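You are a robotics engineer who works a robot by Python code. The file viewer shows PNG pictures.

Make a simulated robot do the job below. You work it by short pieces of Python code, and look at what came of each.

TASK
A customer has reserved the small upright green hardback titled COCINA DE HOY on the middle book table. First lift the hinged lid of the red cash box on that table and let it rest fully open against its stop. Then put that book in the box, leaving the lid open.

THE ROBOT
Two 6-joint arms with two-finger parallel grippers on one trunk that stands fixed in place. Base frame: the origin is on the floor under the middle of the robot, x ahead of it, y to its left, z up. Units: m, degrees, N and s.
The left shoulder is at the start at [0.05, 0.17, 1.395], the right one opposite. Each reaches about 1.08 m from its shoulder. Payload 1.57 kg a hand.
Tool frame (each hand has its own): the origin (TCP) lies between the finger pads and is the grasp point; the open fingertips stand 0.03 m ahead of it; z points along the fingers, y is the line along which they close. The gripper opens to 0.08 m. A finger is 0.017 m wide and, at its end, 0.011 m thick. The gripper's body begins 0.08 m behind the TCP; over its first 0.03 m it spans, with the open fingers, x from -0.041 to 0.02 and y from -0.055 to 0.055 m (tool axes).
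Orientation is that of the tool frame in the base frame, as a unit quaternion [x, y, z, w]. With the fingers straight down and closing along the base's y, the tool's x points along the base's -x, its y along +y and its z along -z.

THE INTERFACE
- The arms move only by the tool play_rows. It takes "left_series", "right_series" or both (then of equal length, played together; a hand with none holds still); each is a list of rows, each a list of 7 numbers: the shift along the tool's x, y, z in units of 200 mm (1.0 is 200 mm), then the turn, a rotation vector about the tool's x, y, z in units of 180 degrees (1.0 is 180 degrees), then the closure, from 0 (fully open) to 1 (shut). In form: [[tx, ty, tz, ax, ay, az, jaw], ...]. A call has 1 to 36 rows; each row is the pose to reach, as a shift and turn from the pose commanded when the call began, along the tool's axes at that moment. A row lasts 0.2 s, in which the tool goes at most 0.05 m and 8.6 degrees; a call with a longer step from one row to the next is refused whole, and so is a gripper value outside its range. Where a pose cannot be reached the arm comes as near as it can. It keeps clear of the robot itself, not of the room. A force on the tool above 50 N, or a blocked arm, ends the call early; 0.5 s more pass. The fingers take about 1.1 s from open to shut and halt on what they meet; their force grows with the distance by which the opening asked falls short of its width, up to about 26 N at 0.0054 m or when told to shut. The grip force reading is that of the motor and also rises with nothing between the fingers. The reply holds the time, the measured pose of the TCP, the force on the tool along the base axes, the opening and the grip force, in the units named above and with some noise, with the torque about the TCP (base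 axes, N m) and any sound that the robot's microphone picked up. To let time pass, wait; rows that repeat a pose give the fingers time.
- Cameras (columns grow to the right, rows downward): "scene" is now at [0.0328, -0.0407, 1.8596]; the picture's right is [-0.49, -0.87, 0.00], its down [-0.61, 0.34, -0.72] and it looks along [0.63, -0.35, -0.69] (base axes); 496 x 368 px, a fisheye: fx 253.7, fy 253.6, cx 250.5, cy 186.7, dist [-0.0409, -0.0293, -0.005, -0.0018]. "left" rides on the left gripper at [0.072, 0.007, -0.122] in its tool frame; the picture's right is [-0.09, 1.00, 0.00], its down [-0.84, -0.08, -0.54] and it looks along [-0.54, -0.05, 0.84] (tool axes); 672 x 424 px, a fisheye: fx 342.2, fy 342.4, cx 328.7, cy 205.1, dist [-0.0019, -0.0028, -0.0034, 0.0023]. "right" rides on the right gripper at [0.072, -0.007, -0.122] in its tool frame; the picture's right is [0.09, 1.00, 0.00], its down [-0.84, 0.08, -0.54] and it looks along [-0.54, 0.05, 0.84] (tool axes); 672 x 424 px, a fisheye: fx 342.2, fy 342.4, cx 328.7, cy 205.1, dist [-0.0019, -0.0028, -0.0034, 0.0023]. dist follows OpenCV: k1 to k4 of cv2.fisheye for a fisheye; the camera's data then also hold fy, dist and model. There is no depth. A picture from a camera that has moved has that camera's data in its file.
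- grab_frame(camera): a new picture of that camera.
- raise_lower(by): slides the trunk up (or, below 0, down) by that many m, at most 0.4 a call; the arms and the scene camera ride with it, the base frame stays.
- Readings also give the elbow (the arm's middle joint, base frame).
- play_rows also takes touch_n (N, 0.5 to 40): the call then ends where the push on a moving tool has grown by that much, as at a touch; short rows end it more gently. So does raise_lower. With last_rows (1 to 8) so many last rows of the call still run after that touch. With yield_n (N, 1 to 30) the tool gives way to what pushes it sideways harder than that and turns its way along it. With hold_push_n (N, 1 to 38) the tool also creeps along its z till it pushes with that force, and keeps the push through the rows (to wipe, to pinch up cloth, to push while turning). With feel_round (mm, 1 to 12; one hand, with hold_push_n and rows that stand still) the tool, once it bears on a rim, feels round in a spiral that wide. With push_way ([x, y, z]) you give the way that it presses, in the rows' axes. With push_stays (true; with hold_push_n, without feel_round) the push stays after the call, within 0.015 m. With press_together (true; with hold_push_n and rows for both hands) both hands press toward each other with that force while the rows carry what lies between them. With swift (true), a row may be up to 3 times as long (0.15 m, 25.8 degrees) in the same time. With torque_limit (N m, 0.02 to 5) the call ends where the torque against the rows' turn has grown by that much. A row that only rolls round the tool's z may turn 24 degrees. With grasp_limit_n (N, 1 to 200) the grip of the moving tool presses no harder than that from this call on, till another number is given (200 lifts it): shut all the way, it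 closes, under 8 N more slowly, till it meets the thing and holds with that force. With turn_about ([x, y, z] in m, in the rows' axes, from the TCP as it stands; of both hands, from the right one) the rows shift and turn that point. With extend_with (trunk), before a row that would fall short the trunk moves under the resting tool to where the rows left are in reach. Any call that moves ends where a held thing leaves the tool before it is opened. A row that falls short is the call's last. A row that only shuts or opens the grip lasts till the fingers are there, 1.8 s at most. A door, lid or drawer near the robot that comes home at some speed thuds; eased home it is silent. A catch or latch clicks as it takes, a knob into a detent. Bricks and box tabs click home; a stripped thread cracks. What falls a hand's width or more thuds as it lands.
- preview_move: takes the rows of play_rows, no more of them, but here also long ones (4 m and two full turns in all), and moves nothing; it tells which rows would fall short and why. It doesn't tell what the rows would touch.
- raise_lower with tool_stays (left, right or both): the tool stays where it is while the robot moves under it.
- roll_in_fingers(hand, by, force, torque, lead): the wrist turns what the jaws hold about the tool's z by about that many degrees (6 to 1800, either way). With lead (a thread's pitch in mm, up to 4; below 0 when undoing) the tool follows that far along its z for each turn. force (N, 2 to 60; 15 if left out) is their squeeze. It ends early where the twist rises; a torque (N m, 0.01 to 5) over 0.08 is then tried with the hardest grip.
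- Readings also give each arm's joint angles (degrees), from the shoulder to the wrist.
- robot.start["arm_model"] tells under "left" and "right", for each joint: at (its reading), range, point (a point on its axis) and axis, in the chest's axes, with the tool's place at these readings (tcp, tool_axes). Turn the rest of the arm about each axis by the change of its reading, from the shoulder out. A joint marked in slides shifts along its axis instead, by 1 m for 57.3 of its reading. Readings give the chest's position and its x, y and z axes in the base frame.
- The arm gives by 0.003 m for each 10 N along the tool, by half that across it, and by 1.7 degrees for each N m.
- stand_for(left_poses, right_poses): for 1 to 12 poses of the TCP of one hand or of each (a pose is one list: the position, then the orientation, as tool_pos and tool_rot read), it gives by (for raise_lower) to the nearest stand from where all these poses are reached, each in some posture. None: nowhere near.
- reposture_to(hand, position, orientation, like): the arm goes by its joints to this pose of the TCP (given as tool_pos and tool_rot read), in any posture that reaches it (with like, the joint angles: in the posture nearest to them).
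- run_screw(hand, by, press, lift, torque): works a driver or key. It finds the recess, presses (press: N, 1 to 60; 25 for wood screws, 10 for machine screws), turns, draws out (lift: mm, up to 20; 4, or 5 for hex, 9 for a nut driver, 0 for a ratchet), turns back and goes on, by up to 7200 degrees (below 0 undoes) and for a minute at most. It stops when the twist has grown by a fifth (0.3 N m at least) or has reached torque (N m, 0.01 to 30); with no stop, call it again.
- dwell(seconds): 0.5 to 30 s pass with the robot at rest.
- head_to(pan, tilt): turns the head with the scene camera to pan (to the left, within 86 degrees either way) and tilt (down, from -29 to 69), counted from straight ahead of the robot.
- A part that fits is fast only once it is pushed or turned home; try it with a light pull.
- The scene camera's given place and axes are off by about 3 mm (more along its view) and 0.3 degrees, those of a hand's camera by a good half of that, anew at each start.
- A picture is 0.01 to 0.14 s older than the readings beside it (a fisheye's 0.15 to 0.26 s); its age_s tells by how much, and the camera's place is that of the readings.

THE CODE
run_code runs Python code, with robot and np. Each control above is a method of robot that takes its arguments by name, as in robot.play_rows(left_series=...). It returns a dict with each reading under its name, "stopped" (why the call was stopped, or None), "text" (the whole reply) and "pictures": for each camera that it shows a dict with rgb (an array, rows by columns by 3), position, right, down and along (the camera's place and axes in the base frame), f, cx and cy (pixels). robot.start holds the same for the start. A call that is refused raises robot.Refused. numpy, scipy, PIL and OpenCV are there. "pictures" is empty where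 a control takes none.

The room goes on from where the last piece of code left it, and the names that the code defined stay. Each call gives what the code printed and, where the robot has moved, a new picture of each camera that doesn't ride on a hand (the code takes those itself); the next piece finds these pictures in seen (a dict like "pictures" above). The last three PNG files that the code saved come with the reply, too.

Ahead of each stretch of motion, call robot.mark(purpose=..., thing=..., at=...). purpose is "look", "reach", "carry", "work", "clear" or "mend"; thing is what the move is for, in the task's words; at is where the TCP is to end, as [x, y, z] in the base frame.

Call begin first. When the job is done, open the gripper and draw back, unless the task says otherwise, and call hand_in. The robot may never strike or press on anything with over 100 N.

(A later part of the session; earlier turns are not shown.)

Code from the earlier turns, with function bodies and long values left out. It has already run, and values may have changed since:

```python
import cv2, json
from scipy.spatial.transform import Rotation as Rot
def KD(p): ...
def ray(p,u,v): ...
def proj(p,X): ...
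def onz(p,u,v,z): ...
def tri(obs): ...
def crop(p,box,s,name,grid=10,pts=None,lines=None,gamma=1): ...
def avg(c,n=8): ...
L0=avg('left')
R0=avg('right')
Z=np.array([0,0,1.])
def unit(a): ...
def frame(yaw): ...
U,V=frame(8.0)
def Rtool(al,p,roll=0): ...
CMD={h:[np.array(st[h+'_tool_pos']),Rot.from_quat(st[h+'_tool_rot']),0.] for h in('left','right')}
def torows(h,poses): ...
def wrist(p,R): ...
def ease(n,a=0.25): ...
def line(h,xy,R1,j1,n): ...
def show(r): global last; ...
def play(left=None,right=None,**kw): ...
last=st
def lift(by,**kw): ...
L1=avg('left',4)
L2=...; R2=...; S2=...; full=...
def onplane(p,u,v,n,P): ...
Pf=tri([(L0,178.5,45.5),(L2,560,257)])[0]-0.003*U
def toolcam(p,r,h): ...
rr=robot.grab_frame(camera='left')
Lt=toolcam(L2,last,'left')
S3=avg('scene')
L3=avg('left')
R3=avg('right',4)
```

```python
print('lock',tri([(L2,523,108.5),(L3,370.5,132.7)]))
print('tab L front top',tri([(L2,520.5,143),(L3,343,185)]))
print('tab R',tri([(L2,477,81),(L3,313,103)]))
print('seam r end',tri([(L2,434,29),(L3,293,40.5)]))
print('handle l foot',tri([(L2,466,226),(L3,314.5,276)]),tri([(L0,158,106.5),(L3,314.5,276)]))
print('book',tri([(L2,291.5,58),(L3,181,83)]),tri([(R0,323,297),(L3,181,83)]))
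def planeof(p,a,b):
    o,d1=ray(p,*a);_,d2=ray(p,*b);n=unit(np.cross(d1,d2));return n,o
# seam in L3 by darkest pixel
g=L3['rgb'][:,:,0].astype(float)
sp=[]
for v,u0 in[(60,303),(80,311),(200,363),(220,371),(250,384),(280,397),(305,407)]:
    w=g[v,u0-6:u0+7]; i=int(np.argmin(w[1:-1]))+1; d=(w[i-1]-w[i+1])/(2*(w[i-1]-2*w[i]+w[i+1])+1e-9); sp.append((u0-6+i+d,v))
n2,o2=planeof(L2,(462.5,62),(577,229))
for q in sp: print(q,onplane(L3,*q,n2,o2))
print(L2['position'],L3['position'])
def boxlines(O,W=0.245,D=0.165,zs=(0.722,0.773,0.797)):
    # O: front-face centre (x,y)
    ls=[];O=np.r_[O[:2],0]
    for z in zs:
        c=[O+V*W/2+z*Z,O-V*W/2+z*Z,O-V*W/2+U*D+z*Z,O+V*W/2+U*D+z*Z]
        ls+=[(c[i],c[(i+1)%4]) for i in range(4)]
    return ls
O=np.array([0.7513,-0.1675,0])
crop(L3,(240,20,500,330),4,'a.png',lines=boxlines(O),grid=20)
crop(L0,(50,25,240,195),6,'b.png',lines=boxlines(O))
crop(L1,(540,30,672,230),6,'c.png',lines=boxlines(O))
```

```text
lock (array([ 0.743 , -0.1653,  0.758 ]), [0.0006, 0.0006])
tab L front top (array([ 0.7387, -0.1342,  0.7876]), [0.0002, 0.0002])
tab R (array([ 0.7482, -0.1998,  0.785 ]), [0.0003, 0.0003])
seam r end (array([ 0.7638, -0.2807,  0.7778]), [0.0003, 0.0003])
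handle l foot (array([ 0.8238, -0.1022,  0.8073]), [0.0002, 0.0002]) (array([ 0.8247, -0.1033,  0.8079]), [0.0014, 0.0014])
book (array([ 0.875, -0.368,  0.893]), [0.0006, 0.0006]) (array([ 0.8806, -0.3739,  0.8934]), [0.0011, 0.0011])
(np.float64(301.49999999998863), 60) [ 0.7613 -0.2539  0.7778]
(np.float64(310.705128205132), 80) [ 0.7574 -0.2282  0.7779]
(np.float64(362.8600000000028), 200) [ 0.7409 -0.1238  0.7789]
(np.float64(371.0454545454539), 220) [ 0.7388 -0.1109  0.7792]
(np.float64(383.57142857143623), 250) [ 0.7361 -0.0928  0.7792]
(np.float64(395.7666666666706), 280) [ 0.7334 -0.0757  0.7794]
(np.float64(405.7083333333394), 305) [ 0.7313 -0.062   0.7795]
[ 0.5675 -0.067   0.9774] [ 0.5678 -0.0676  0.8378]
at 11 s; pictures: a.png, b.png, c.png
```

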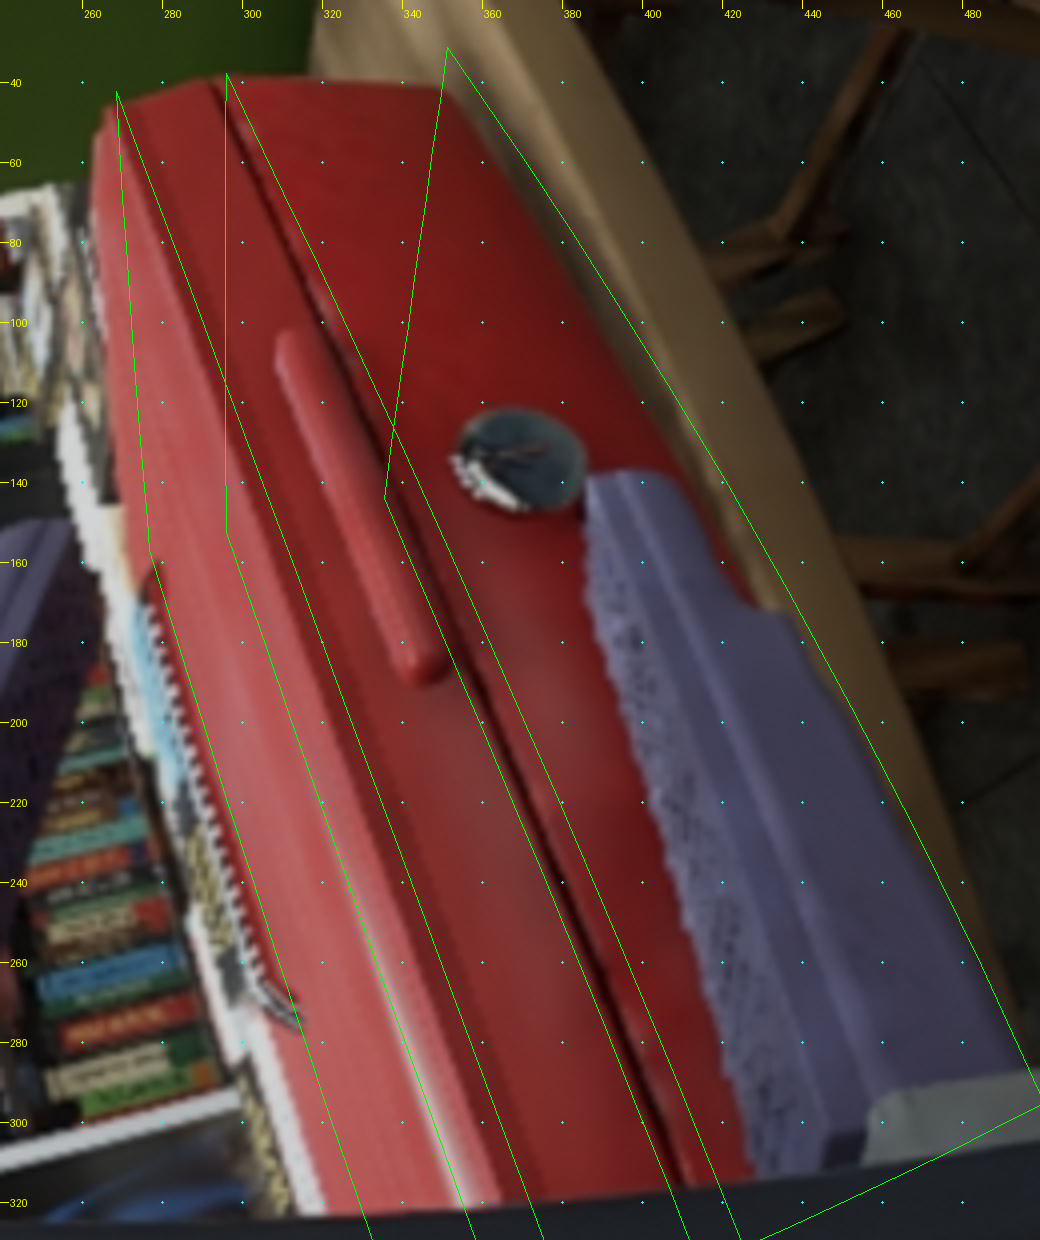

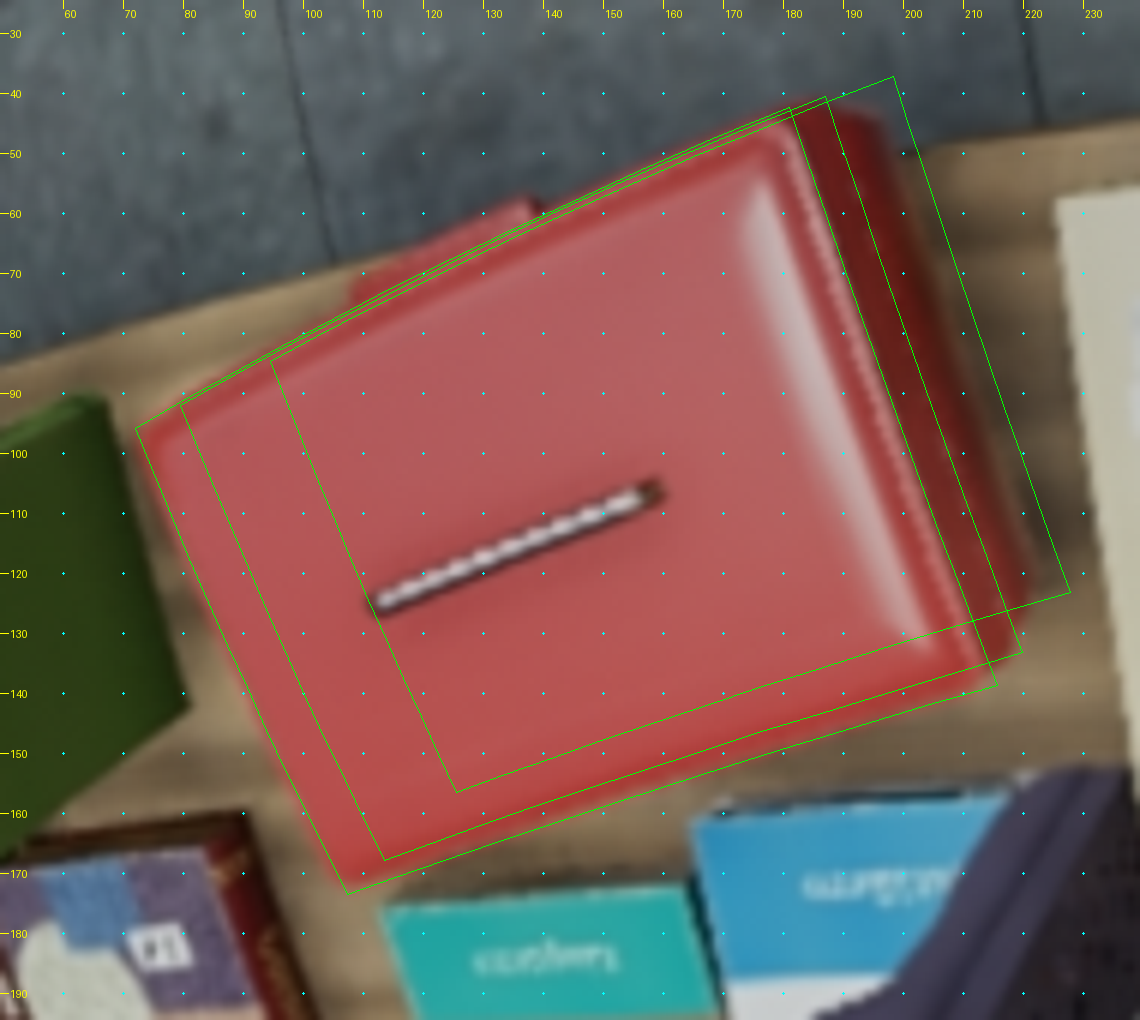

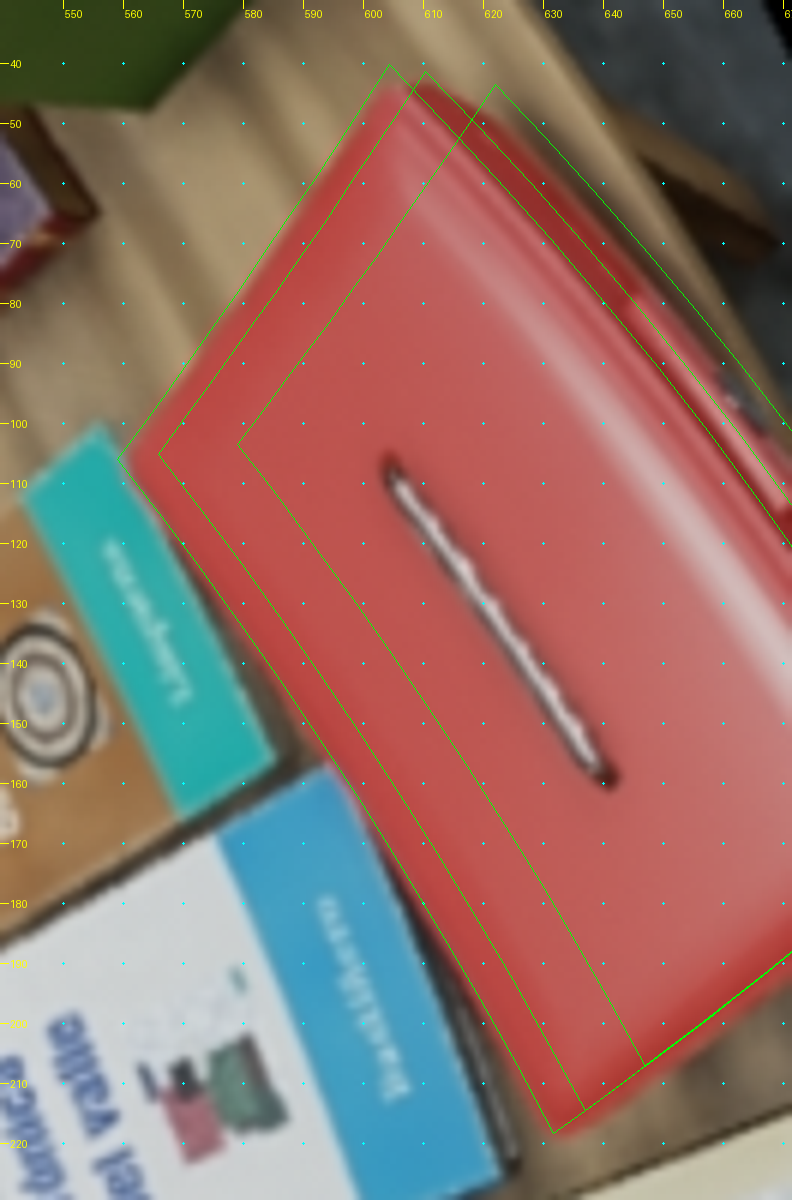

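```python
from scipy.optimize import least_squares
def ortho(p,O,A,B,na,nb,res):
    a,b=np.meshgrid(np.arange(na)*res,np.arange(nb)*res)
    X=np.array(O)+a[...,None]*np.array(A)+b[...,None]*np.array(B)
    q=proj(p,X.reshape(-1,3)).reshape(nb,na,2).astype(np.float32)
    return cv2.remap(p['rgb'],q[...,0],q[...,1],cv2.INTER_CUBIC),q
sift=cv2.SIFT_create(6000,contrastThreshold=0.02)
def feats(p,plane):
    if plane:
        im,q=ortho(p,[0.7,-0.9,0.75],[0,1,0],[1,0,0],1100,700,0.0012)
    else: im=p['rgb']
    k,d=sift.detectAndCompute(cv2.cvtColor(im,cv2.COLOR_RGB2GRAY),None)
    pts=np.array([x.pt for x in k],np.float32)-0.25
    if plane: pts=cv2.remap(q,pts[None,:,0],pts[None,:,1],cv2.INTER_LINEAR)[0]
    return pts,d
def matches(p1,p2,plane):
    a,da=feats(p1,plane);b,db=feats(p2,plane);out=[]
    for m,n in cv2.BFMatcher().knnMatch(da,db,k=2):
        if m.distance<0.75*n.distance:
            qa,qb=a[m.queryIdx],b[m.trainIdx]
            if np.linalg.norm(qa-qb)<4: continue
            X,e=tri([(p1,*qa),(p2,*qb)])
            if np.linalg.norm(proj(p1,X)[0]-qa)<5 and np.linalg.norm(proj(p2,X)[0]-qb)<5 and (not plane or 0.68<X[2]<0.95): out.append((qa,qb))
    return out
pairs=[]
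for (a,ca),(b,cb),pl in[((L0,0),(L1,0),1),((L0,0),(L2,0),1),((L1,0),(L2,0),1),((L1,0),(L2,0),0),((L2,0),(L3,0),0),((L0,0),(R0,1),1),((L1,0),(R0,1),1),((L2,0),(R0,1),1),((R0,1),(R2,1),0),((R2,1),(R3,1),0)]:
    m=matches(a,b,pl);print(len(m),end=' ')
    if m: pairs.append((a,ca,b,cb,np.array([ray(a,*x[0])[1] for x in m]),np.array([ray(b,*x[1])[1] for x in m])))
def corr(p,x):
    C=np.c_[p['right'],p['down'],p['along']];return C@Rot.from_rotvec(x[:3]).as_matrix()@np.linalg.inv(C),p['position']+C@x[3:6]
def fix(p,x):
    M,o=corr(p,x);q=dict(p);q['position']=o
    for k in('right','down','along'):q[k]=M@p[k]
    return q
def res(x):
    out=[]
    for a,ca,b,cb,d1,d2 in pairs:
        M1,o1=corr(a,x[6*ca:6*ca+6]);M2,o2=corr(b,x[6*cb:6*cb+6]);e1=d1@M1.T;e2=d2@M2.T;t=unit(o2-o1)
        n1=np.cross(t,e1);n2=np.cross(t,e2)
        out.append((n1*e2).sum(1)/np.sqrt((n1**2).sum(1)+(n2**2).sum(1))*342/0.4)
    out=np.concatenate(out);out=np.sign(out)*np.sqrt(2*np.log1p(out**2/2))
    return np.r_[out,x/np.tile([0.003]*3+[0.0015]*3,2)]
s=least_squares(res,np.zeros(12),x_scale=0.003);XC=s.x
print(np.sum(res(np.zeros(12))**2),np.sum(s.fun**2),len(s.fun));print(XC.reshape(2,6)*1000, np.sqrt(np.diag(np.linalg.inv(s.jac.T@s.jac))).reshape(2,6)*1000)
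l0,l1,l2,l3=[fix(p,XC[:6]) for p in(L0,L1,L2,L3)];r0=fix(R0,XC[6:])
n2,o2=planeof(l2,(462.5,62),(577,229))
for q in sp: print(onplane(l3,*q,n2,o2))
print('tab L front top',tri([(l0,136.8,58.6),(l2,520.5,143),(l3,343,185)]),tri([(l2,520.5,143),(l3,343,185)]))
print('tab outline',onz(l0,108,72.5,.784),onz(l0,138,57.3,.784),'root',onz(l0,108,75.7,.79),onz(l0,141,59.7,.79))
print('lock',tri([(l2,523,108.5),(l3,370.5,132.7)]))
print('book',tri([(l2,291.5,58),(l3,181,83)]),tri([(r0,323,297),(l3,181,83),(l0,32.5,180.5)]))
Rl=Rot.from_quat(last['left_tool_rot'])
Lt=toolcam(L3,last,'left');Lt['position']=np.array([0.072,0.007,-0.122]);lt=fix(Lt,XC[:6])
crop(lt,(220,120,440,230),6,'a.png',lines=[([x,y*k,-0.08],[x,y*k,0.03]) for x,y in[(0.0085,0.0296),(-0.0085,0.0296)] for k in(1,-1)]+[([-0.0085,0.0296*k,0.03],[0.0085,0.0296*k,0.03]) for k in (1,-1)],gamma=0.7)
print('tcp by cam',L3['position']-Rl.apply([0.072,0.007,-0.122]))
```

```text
359 50 48 277 420 38 45 4 354 363 1828.756325123253 1060.7552741116297 1970
[[ 1.8103 -0.9931 -6.876   4.3944 -1.6317  1.907 ]
 [ 2.2001  0.5852 -6.1961 -1.8181  0.1578 -2.7911]] [[0.5389 0.4002 0.4687 0.6006 0.6504 0.9758]
 [0.3442 0.9345 0.9657 1.0466 0.7401 1.0978]]
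[ 0.7611 -0.2545  0.774 ]
[ 0.7572 -0.2289  0.7739]
[ 0.7409 -0.1249  0.7743]
[ 0.7388 -0.112   0.7744]
[ 0.7361 -0.094   0.7744]
[ 0.7334 -0.0769  0.7744]
[ 0.7313 -0.0633  0.7744]
tab L front top (array([ 0.7416, -0.1365,  0.7813]), [0.0008, 0.0009, 0.0008]) (array([ 0.7392, -0.1359,  0.7828]), [0.0002, 0.0002])
tab outline [ 0.7507 -0.1989  0.784 ] [ 0.7404 -0.1313  0.784 ] root [ 0.7557 -0.1961  0.79  ] [ 0.7454 -0.1229  0.79  ]
lock (array([ 0.7436, -0.1673,  0.7532]), [0.0002, 0.0002])
book (array([ 0.8756, -0.3691,  0.8896]), [0.001, 0.001]) (array([ 0.8818, -0.3744,  0.8904]), [0.0006, 0.0006, 0.0006])
tcp by cam [ 0.6973 -0.1165  0.8068]
at 11 s; pictures: a.png
```

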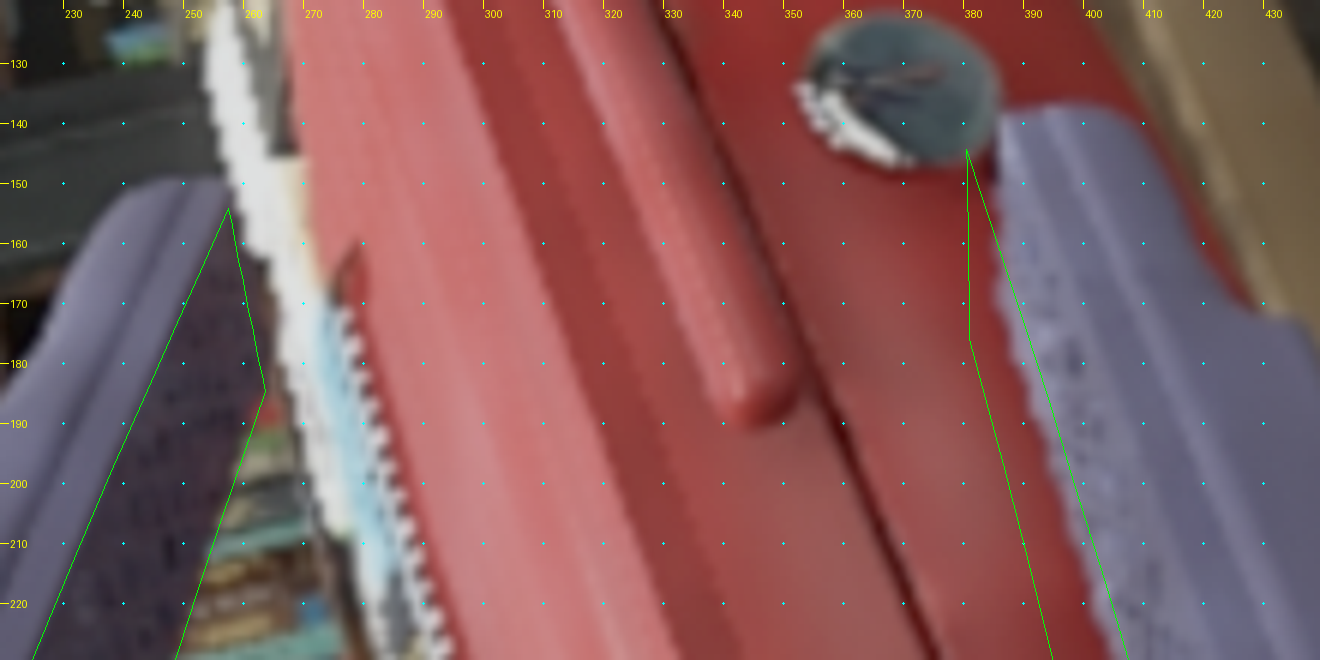

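```python
from scipy.optimize import brentq
from scipy.interpolate import PchipInterpolator as PI
XL=np.r_[XC[:3],0.0008,0,0]; XR=np.r_[XC[6:9],0,0,0]
CMD['left'][0]=np.array([0.6965,-0.1165,0.8060]); CMD['left'][1]=Rot.from_quat(last['left_tool_rot'])
CMD['right'][0]=np.array([0.5005,-0.3993,0.6534])
H=wrist(*CMD['left'][:2])[2];print(H)
U,V=frame(8.3); O=np.array([0.7478,-0.1660,0.778]); D=0.163; HC=O+D*U
def lidax(phi):
    f=np.radians(phi);return -np.cos(f)*U+np.sin(f)*Z,np.sin(f)*U+np.cos(f)*Z
def lidpose(phi,al,a,n,v,w,gam=0):
    A,N=lidax(phi);C=HC+a*A+n*N+v*V;Ng=lidax(phi+gam)[1]
    def mk(p):
        z=Rtool(al,p).apply(Z);y=unit(-Ng+z*(Ng@z));R=Rot.from_matrix(np.c_[np.cross(y,z),y,z])
        return C-R.apply([-0.0085,w/2,0.03]),R
    p=brentq(lambda p:wrist(*mk(p))[2]-H,-50,60)
    return (*mk(p),float(np.clip(0.25+(0.0591-w)/0.0845,0,1)))
def boxpts(x,y,z,s=0.001):
    g=[np.linspace(a,b,max(2,int((b-a)/s)+1)) for a,b in(x,y,z)];G=np.stack(np.meshgrid(*g,indexing='ij'),-1)
    m=np.ones(G.shape[:3],bool);m[1:-1,1:-1,1:-1]=False;return G[m]
FP=boxpts((-.0085,.0085),(0,.012),(-.08,.03),0.0012);PALM=boxpts((-.041,.02),(-.055,.055),(-.11,-.08),0.003)
def sdbox(P,lo,hi):
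    q=np.abs(P-(np.array(lo)+hi)/2)-(np.array(hi)-lo)/2
    return np.linalg.norm(np.maximum(q,0),axis=1)+np.minimum(q.max(1),0)
def dists(pose,w,phi,dh=np.zeros(3)):
    A,N=lidax(phi);A0,N0=lidax(0);out=[]
    for pts in(FP+[0,w/2,0],(FP+[0,w/2,0])*[1,-1,1],PALM):
        P=pose[1].apply(pts)+pose[0]-HC-dh;Q=np.c_[P@A+dh@A0,P@N+dh@N0,P@V]
        out.append((sdbox(Q,[0,0,-.1225],[D,.027,.1225]).min(),sdbox(Q,[D-.01,.003,-.033],[D+.0065,.01,.033]).min()))
    return np.array(out)
KEY=np.array([
#phi al  a-D    n      v     w
[0,  60,.001,-.001,.023,.0591],
[15, 63,.001,.0025,.023,.0591],
[35, 71,.0013,.003,.023,.0591],
[52, 79,.0022,.003,.023,.0591],
[64, 85,.006,.003,.026,.054],
[76, 88.5,.009,.002,.033,.047],
[84, 89,.008,.000,.040,.052],
[92, 88,.006,.000,.045,.080]])
KI=PI(KEY[:,0],KEY[:,1:])
def kp(phi):
    al,a,n,v,w=KI(phi);return lidpose(phi,al,D+a,n,v,w),w
for phi in list(range(0,92,6))+[92]:
    ps_,w=kp(phi);W=wrist(*ps_[:2]);A,N=lidax(phi);b=-ps_[1].apply(Z)
    free=[f for f in np.arange(phi-8,phi+28,1.) if dists(ps_,w,f).min()>-1e-4]
    print(phi,ps_[0],'reach',round(np.hypot(W[0]-.05,W[1]-.17),3),'root',round(b@A,2),round(b@N,2),(dists(ps_,w,phi)*1000).round(1).ravel(),'free',[int(f) for i,f in enumerate(free) if i in(0,len(free)-1) or free[i+1]-free[i-1]>2])
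```

```text
0.8742926834144933
0 [ 0.724  -0.1324  0.8137] reach 0.56 root 0.48 0.28 [ 1.4  0.7 28.8 45.8 27.  96. ] free [0, 15, 23, 27]
6 [ 0.7256 -0.128   0.8315] reach 0.559 root 0.49 0.14 [ 1.   0.6 32.3 49.3 28.1 97.4] free [6, 33]
12 [ 0.7297 -0.1234  0.8482] reach 0.563 root 0.48 0.02 [ 1.   0.6 34.3 51.3 27.6 98.4] free [12, 39]
18 [ 0.7362 -0.1186  0.8634] reach 0.572 root 0.43 -0.09 [ 0.9  0.4 34.5 50.8 24.  98.7] free [18, 45]
24 [ 0.7452 -0.1137  0.8775] reach 0.586 root 0.36 -0.18 [ 0.9  0.2 32.7 50.  19.6 98.9] free [24, 51]
30 [ 0.7566 -0.1088  0.8904] reach 0.605 root 0.28 -0.24 [ 1.   0.  28.4 49.6 17.1 99.3] free [30, 57]
36 [ 0.77   -0.1042  0.902 ] reach 0.626 root 0.18 -0.29 [ 1.2  0.  21.2 49.3 15.9 99.7] free [36, 63]
42 [ 0.7853 -0.1002  0.9122] reach 0.651 root 0.08 -0.31 [  1.5   0.   11.8  49.2  15.  100.1] free [42, 69]
48 [ 0.802  -0.0968  0.9212] reach 0.677 root -0.01 -0.31 [  1.8  -0.    5.9  49.4  14.  100.3] free [48, 75]
54 [ 0.8196 -0.094   0.9289] reach 0.705 root -0.1 -0.28 [ 1.4 -0.   7.7 49.3  9.9 99.3] free [54, 56, 72, 81]
60 [ 0.8364 -0.091   0.936 ] reach 0.734 root -0.19 -0.24 [ 1.8 -0.   9.1 47.3  6.1 99.3] free [60, 63, 80, 87]
66 [ 0.8531 -0.0877  0.9418] reach 0.759 root -0.25 -0.19 [ 1.6  0.1 10.4 44.6  3.7 99.9] free [66, 70, 87, 93]
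72 [ 0.869  -0.0834  0.9462] reach 0.782 root -0.3 -0.14 [  1.2   1.5  10.9  40.5   3.4 101.9] free [72, 76, 92, 99]
78 [ 0.8861 -0.0774  0.9484] reach 0.803 root -0.33 -0.09 [  0.9   3.2  13.6  39.2   5.8 105.5] free [78, 83, 99, 105]
84 [ 0.9052 -0.0699  0.9482] reach 0.823 root -0.33 -0.05 [  1.2   7.8  20.5  43.   10.5 110.8] free [84, 91, 107, 111]
90 [ 0.9322 -0.0624  0.9456] reach 0.847 root -0.32 -0.03 [  0.5  11.3  41.3  61.8  15.  115. ] free [90, 105]
92 [ 0.9426 -0.0598  0.9438] reach 0.856 root -0.32 -0.02 [  0.4  12.4  51.2  71.3  16.6 116.4] free [92, 110, 118, 119]
at 11 s; pictures: none, as the robot has not moved
```

```python
KEY[:,4]=[.023,.023,.023,.0245,.032,.042,.046,.048]; KI=PI(KEY[:,0],KEY[:,1:])
e=lidpose(0,60,D+.001,-.003,.023,.0591)
ps=line('left',e[0],e[1],0.25,7)
robot.mark(purpose='reach',thing='hinged lid of the red cash box',at=e[0].tolist())
r=play(left=ps,touch_n=2.5)
L4=avg('left');S4=avg('scene',4)
full(L4,'a.png');crop(L4,(330,80,460,230),8,'b.png',gamma=0.7)
```

```text
left 7 rows, max step 0.0057 0.29
stopped: None t 13.2 chest [-0.0006, 0.0002, 0.8743]
left [ 0.7242 -0.1323  0.8113] err [ 0.      0.0004 -0.0005] [-0.35  0.14  0.27] F [-0.2, -0.3, 0.0] T [-0.04, 0.0, 0.0] w 0.0591 0.1 J [-14.0, 0.0, 4.1, 5.0, 64.5, -40.6, 20.2]
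right [ 0.5    -0.4     0.6531] err [-0.0005 -0.0007 -0.0003] [0.   0.11 0.  ] F [-0.6, 0.1, 0.0] T [0.01, 0.0, -0.01] w 0.0799 0.2 J [27.0, 0.0, 3.4, 2.6, 0.0, -90.0, -27.0]
>> left joints allow a turn about the tool's z of: [190.0, -150.0]
at 13 s; pictures: scene, a.png, b.png
```

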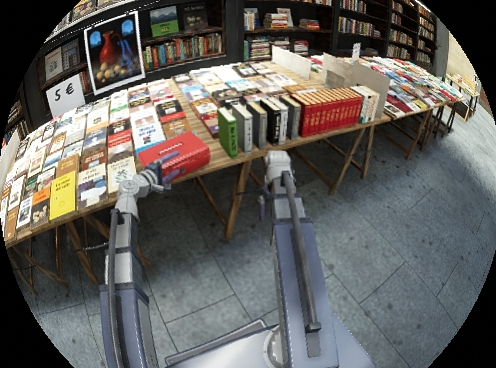

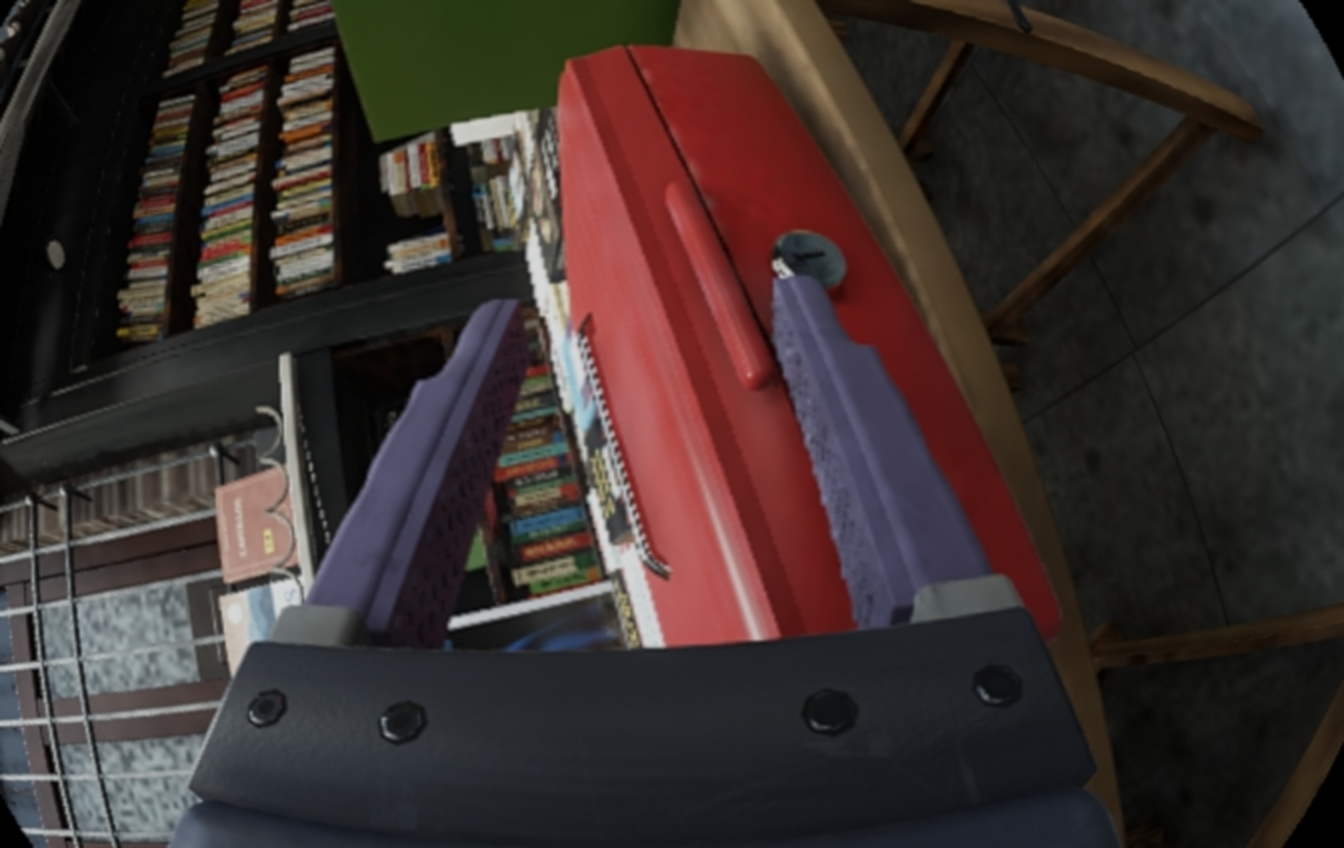

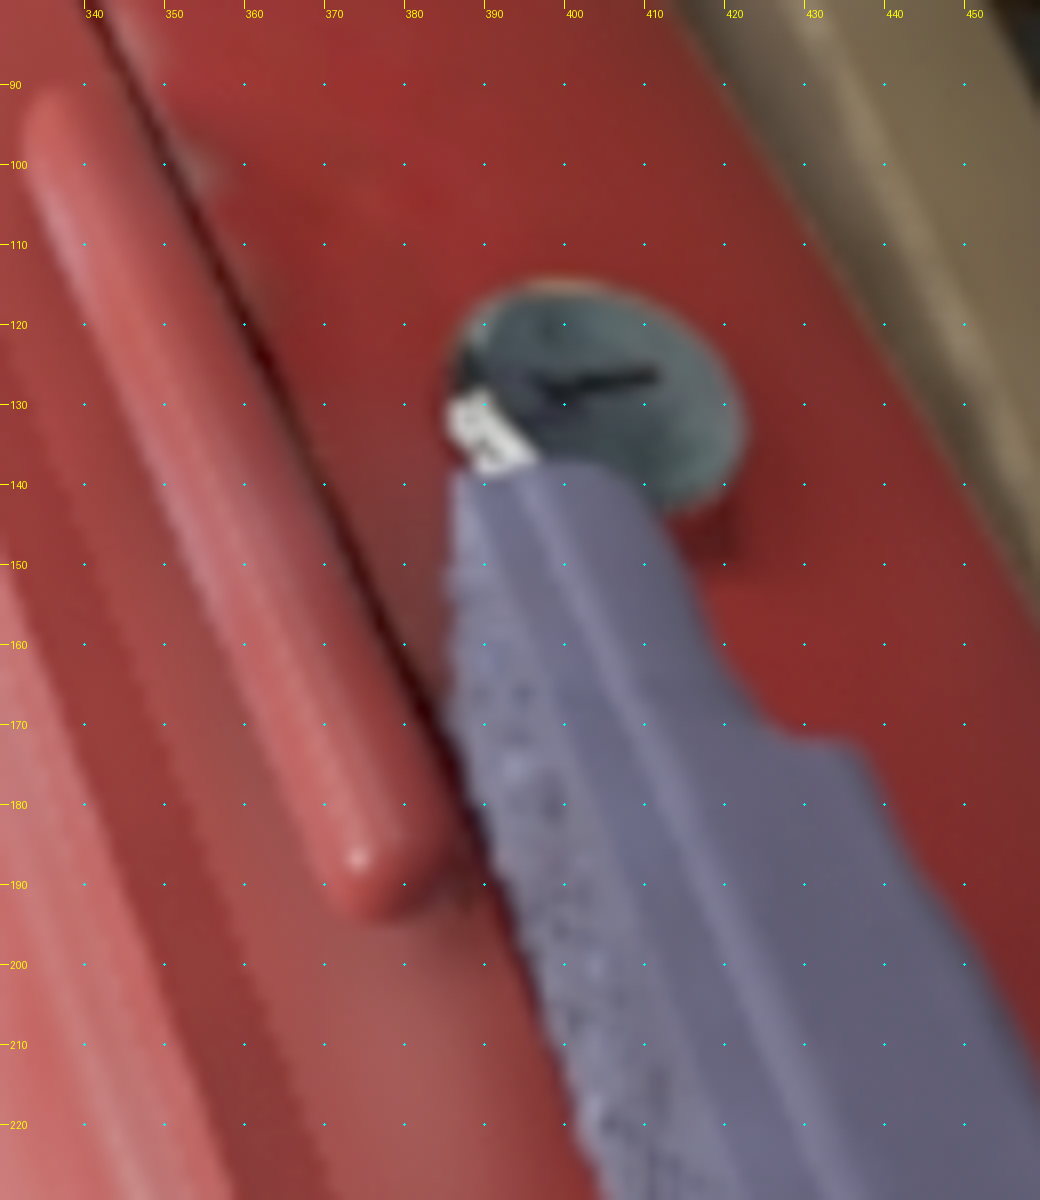

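```python
l0,l1,l2,l3,l4=[fix(p,XL) for p in(L0,L1,L2,L3,L4)]
def box(P): d=np.array(P)-O; return np.array([d@U,d@V,d[2]])
X=tri([(l2,523,108.5),(l3,370.5,132.7)])[0];print('lock',box(X),proj(l4,X),'seen (404.5,127.3)')
X=tri([(l2,520.5,143),(l3,343,185)])[0];print('tab',box(X),proj(l4,X))
n2,o2=planeof(l2,(462.5,62),(577,229))
for q in [(345,90),(361,121),(376,153),(384,170)]: print('seam',box(onplane(l4,*q,n2,o2)))
for q in sp[1:4]: print('seam3',box(onplane(l3,*q,n2,o2)))
c=CMD['left'][0]+CMD['left'][1].apply([-.0085,.0296,.03]);print('corner',box(c),proj(l4,c),box(onplane(l4,385,169,U,O)))
print('tab end',box(onplane(l4,376,194.5,U,O)),box(onplane(l4,369,189,U,O)), box(onplane(l2,518,149,U,O)))
print('tab lower front',[box(onplane(l4,386,183,U,O-k*U)) for k in(.004,.006)])
print('tab front from above',box(onz(l2,524.5,141.5,.783)),box(onz(l1,646,78,.785)),box(onz(l1,642.5,81,.787)))
```

```text
lock [-0.005   0.0004 -0.0206] [[403.6863 128.4939]] seen (404.5,127.3)
tab [-0.0048  0.0321  0.009 ] [[373.7568 187.8161]]
seam [-0.0002 -0.0397 -0.0003]
seam [ 0.0006 -0.014  -0.0015]
seam [ 0.0006  0.0093 -0.0018]
seam [ 0.0008  0.0203 -0.0021]
seam3 [-0.0004 -0.0625  0.0001]
seam3 [-0.0015  0.0428  0.0005]
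seam3 [-0.0018  0.0558  0.0006]
corner [-0.001  0.023 -0.003] [[388.2761 171.9568]] [-0.      0.0203 -0.0025]
tab end [-0.      0.0334  0.0073] [-0.      0.0296  0.0097] [0.     0.0336 0.0097]
tab lower front [array([-0.004 ,  0.0305,  0.0019]), array([-0.006 ,  0.0316,  0.0027])]
tab front from above [-0.0058  0.0319  0.005 ] [-0.0055 -0.0368  0.007 ] [ 0.0025 -0.0378  0.009 ]
at 13 s; pictures: none, as the robot has not moved
```

```python
KEY[:3,2]=[.0007,.0003,.0008]; KI=PI(KEY[:,0],KEY[:,1:])
ps=[kp(32*s)[0] for s in ease(11,0.35)]
robot.mark(purpose='work',thing='hinged lid of the red cash box',at=kp(92)[0][0].tolist())
r=play(left=ps)
L5=avg('left');S5=avg('scene',4)
full(L5,'a.png');crop(L5,(330,80,460,230),8,'b.png',gamma=0.7);crop(S5,(90,90,290,220),6,'c.png',grid=20)
```

```text
left 11 rows, max step 0.0115 4.87
stopped: None t 15.7 chest [-0.0005, 0.0003, 0.8743]
left [ 0.7609 -0.1066  0.8941] err [-0.0004  0.0005 -0.0001] [-0.25  0.38  0.12] F [-1.2, 0.0, -0.9] T [0.07, 0.04, 0.0] w 0.0592 0.6 J [-7.8, 0.0, 5.6, 6.5, 96.5, -53.6, 27.5]
right [ 0.5   -0.4    0.653] err [-0.0005 -0.0007 -0.0004] [0.   0.11 0.  ] F [-1.3, -0.1, 0.0] T [0.04, -0.01, -0.01] w 0.0799 0.0 J [27.0, 0.0, 3.4, 2.6, 0.0, -90.0, -27.0]
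>> left joints allow a turn about the tool's z of: [200.0, -140.0]
at 16 s; pictures: scene, a.png, b.png, c.png
```

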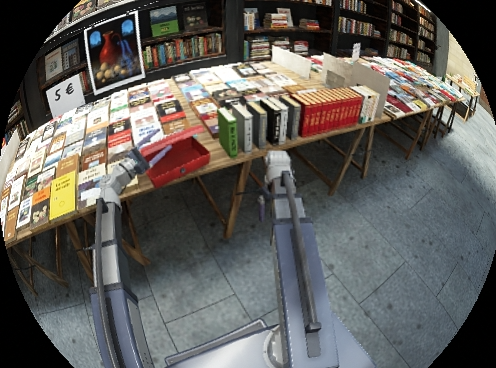

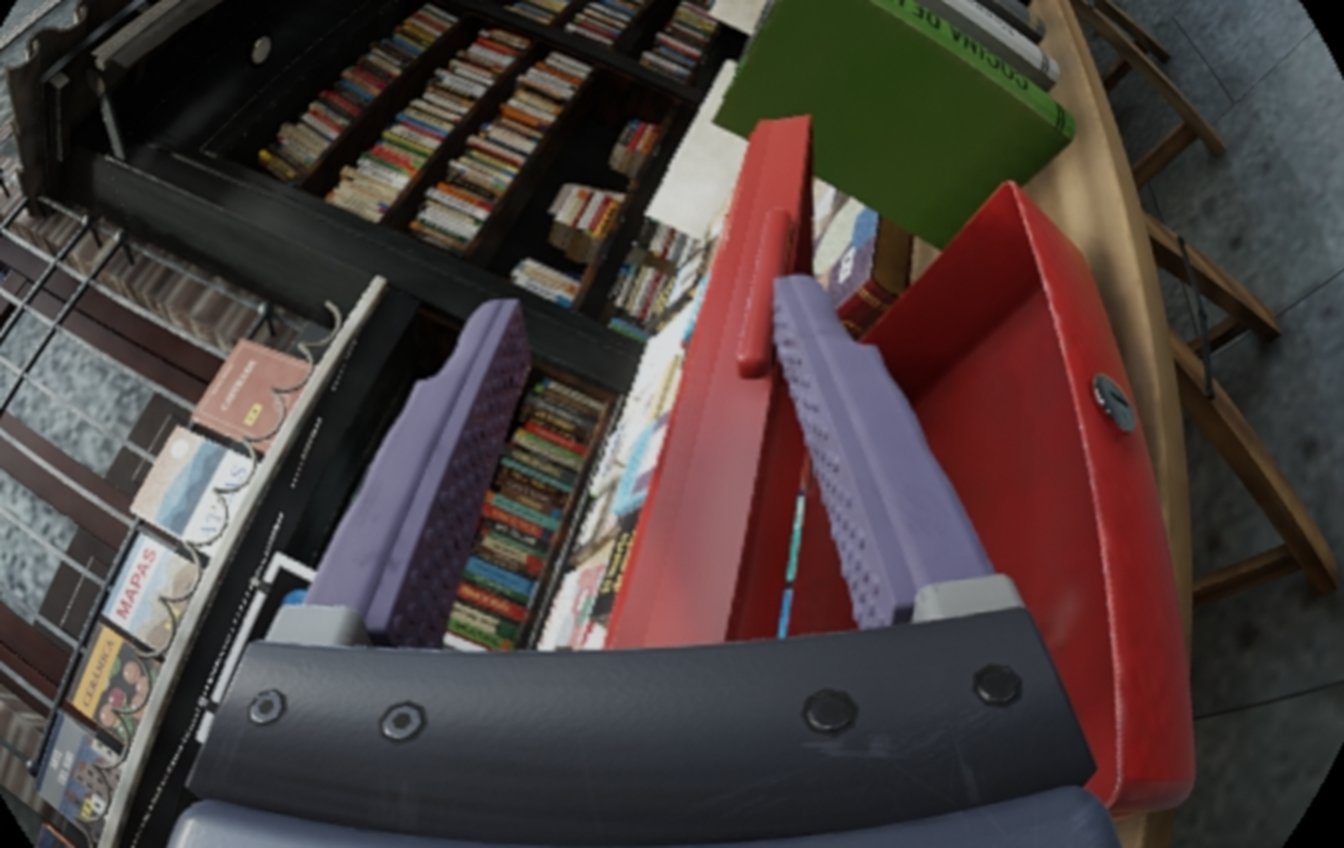

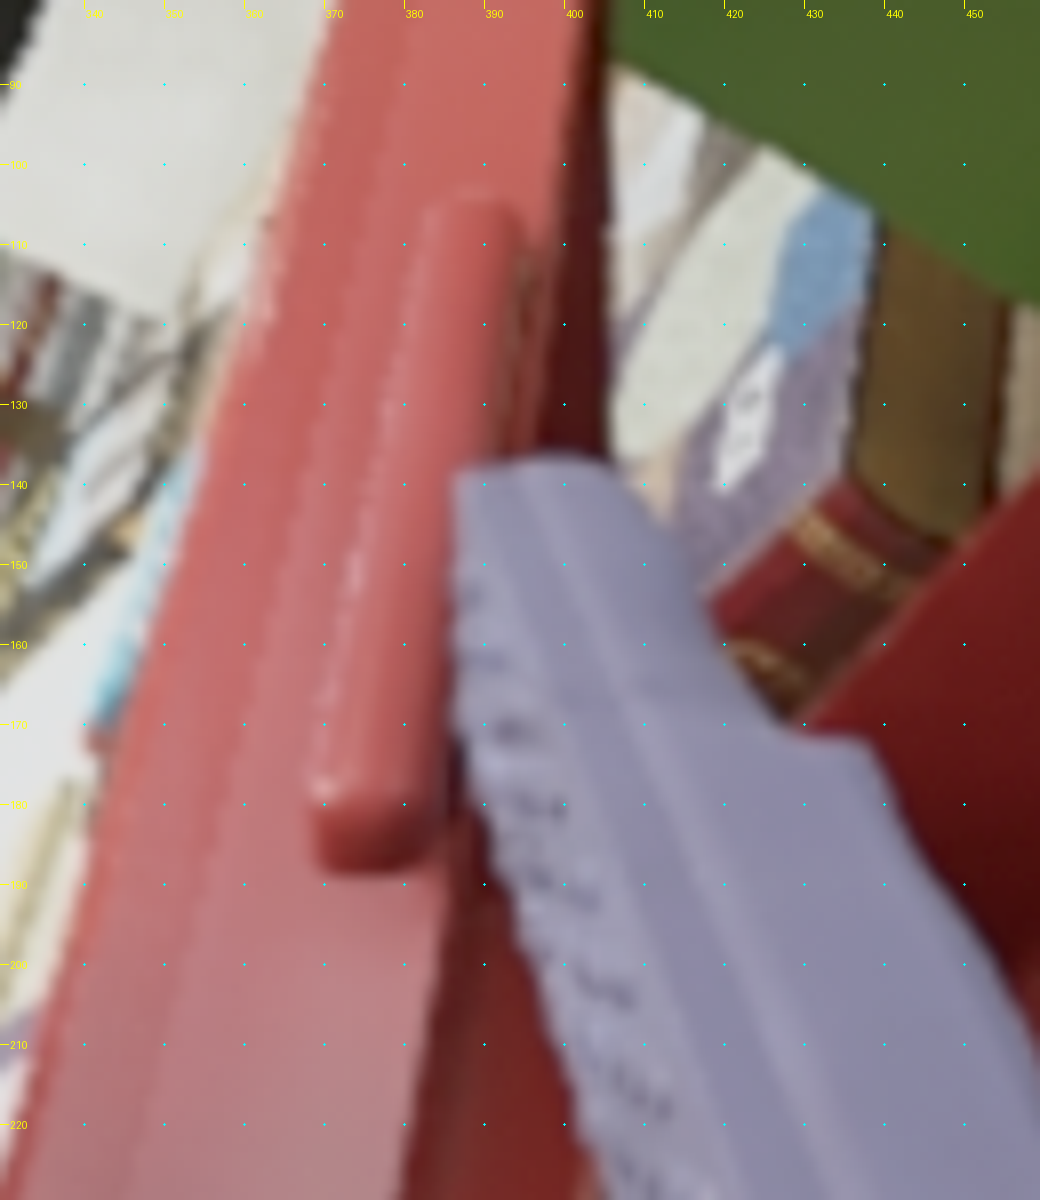

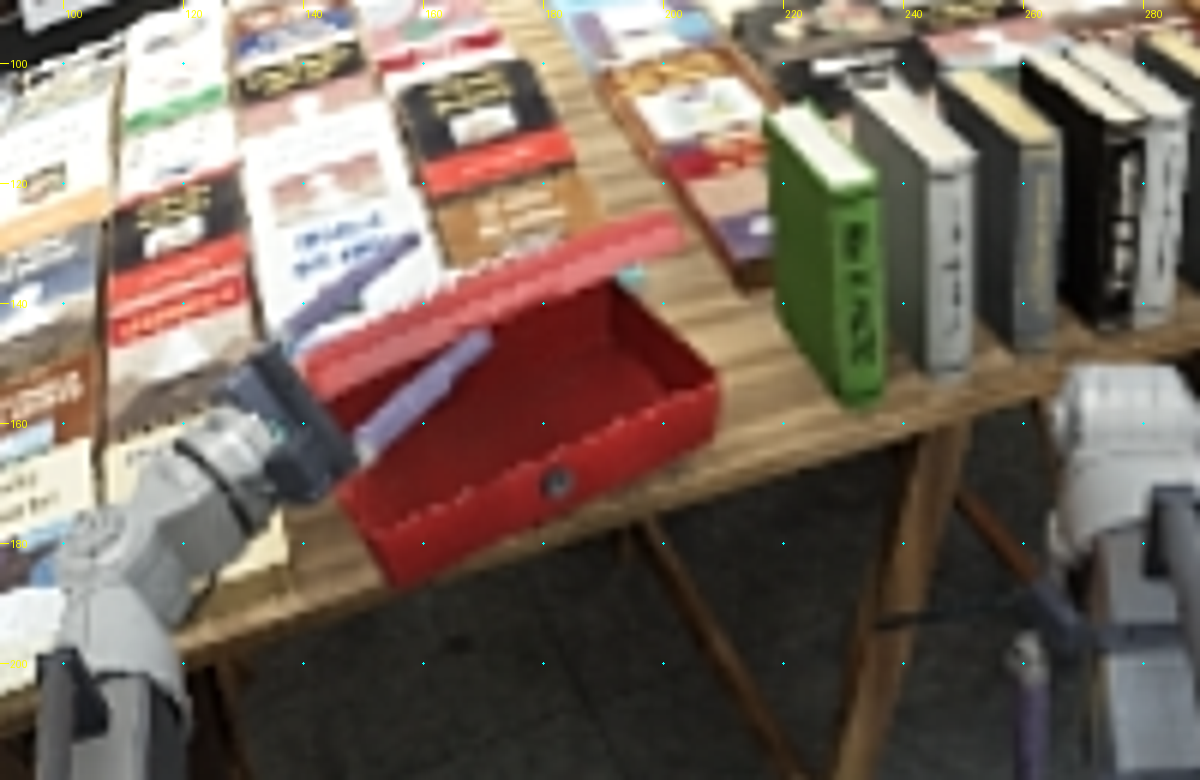

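```python
def camat(p,h):
    # camera place from the commanded pose (less noise than one reading)
    q=dict(p); R=Rot.from_quat(last[h+'_tool_rot']); c=CMD[h][0]+R.apply([0.072,0.007 if h=='left' else -0.007,-0.122])
    print('cam reading - commanded',p['position']-c); return fix(q,XL if h=='left' else XR)
l5=camat(L5,'left')
def lidlines(phi,dh=np.zeros(3)):
    A,N=lidax(phi);A0,N0=lidax(0);f=lambda a,n,v:HC+dh+(a-dh@A0)*A+(n-dh@N0)*N+v*V;ls=[]
    for n in(0,.025):
        c=[f(0,n,-.1225),f(D,n,-.1225),f(D,n,.1225),f(0,n,.1225)];ls+=[(c[i],c[(i+1)%4]) for i in range(4)]
    for n in(.003,.0097):
        c=[f(D,n,-.0335),f(D+.006,n,-.0335),f(D+.006,n,.0335),f(D,n,.0335)];ls+=[(c[i],c[(i+1)%4]) for i in range(3)]
    return ls
print('lock',box(tri([(l2,523,108.5),(l3,370.5,132.7),(l5,560,200)])[0]),proj(l5,tri([(l2,523,108.5),(l3,370.5,132.7)])[0]))
crop(l5,(290,40,620,424),4,'a.png',lines=lidlines(32)+boxlines(O,D=D,zs=(0.778,)),grid=20,gamma=.7)
crop(l5,(340,90,430,210),9,'b.png',lines=lidlines(32),gamma=.7,pts=[CMD['left'][0]+CMD['left'][1].apply([x,.0296,.03]) for x in(-.0085,.0085)])
A,N=lidax(32)
for uv in[(375.5,188.5),(375.5,179)]:
    d=onplane(l5,*uv,V,O+0.0335*V)-HC;print(d@A-D,d@N)
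print('gap',box(onplane(l5,392,305,U,HC)),box(onplane(l5,396.5,305,U,HC)))
```

```text
cam reading - commanded [ 0.0008  0.0019 -0.0005]
lock [-0.0032 -0.0005 -0.022 ] [[561.266  197.1909]]
-0.003502208657709144 0.007988489862930338
0.0029951874087409125 0.007659012060354795
gap [0.163  0.0192 0.0017] [ 0.163   0.0175 -0.0028]
at 16 s; pictures: a.png, b.png
```

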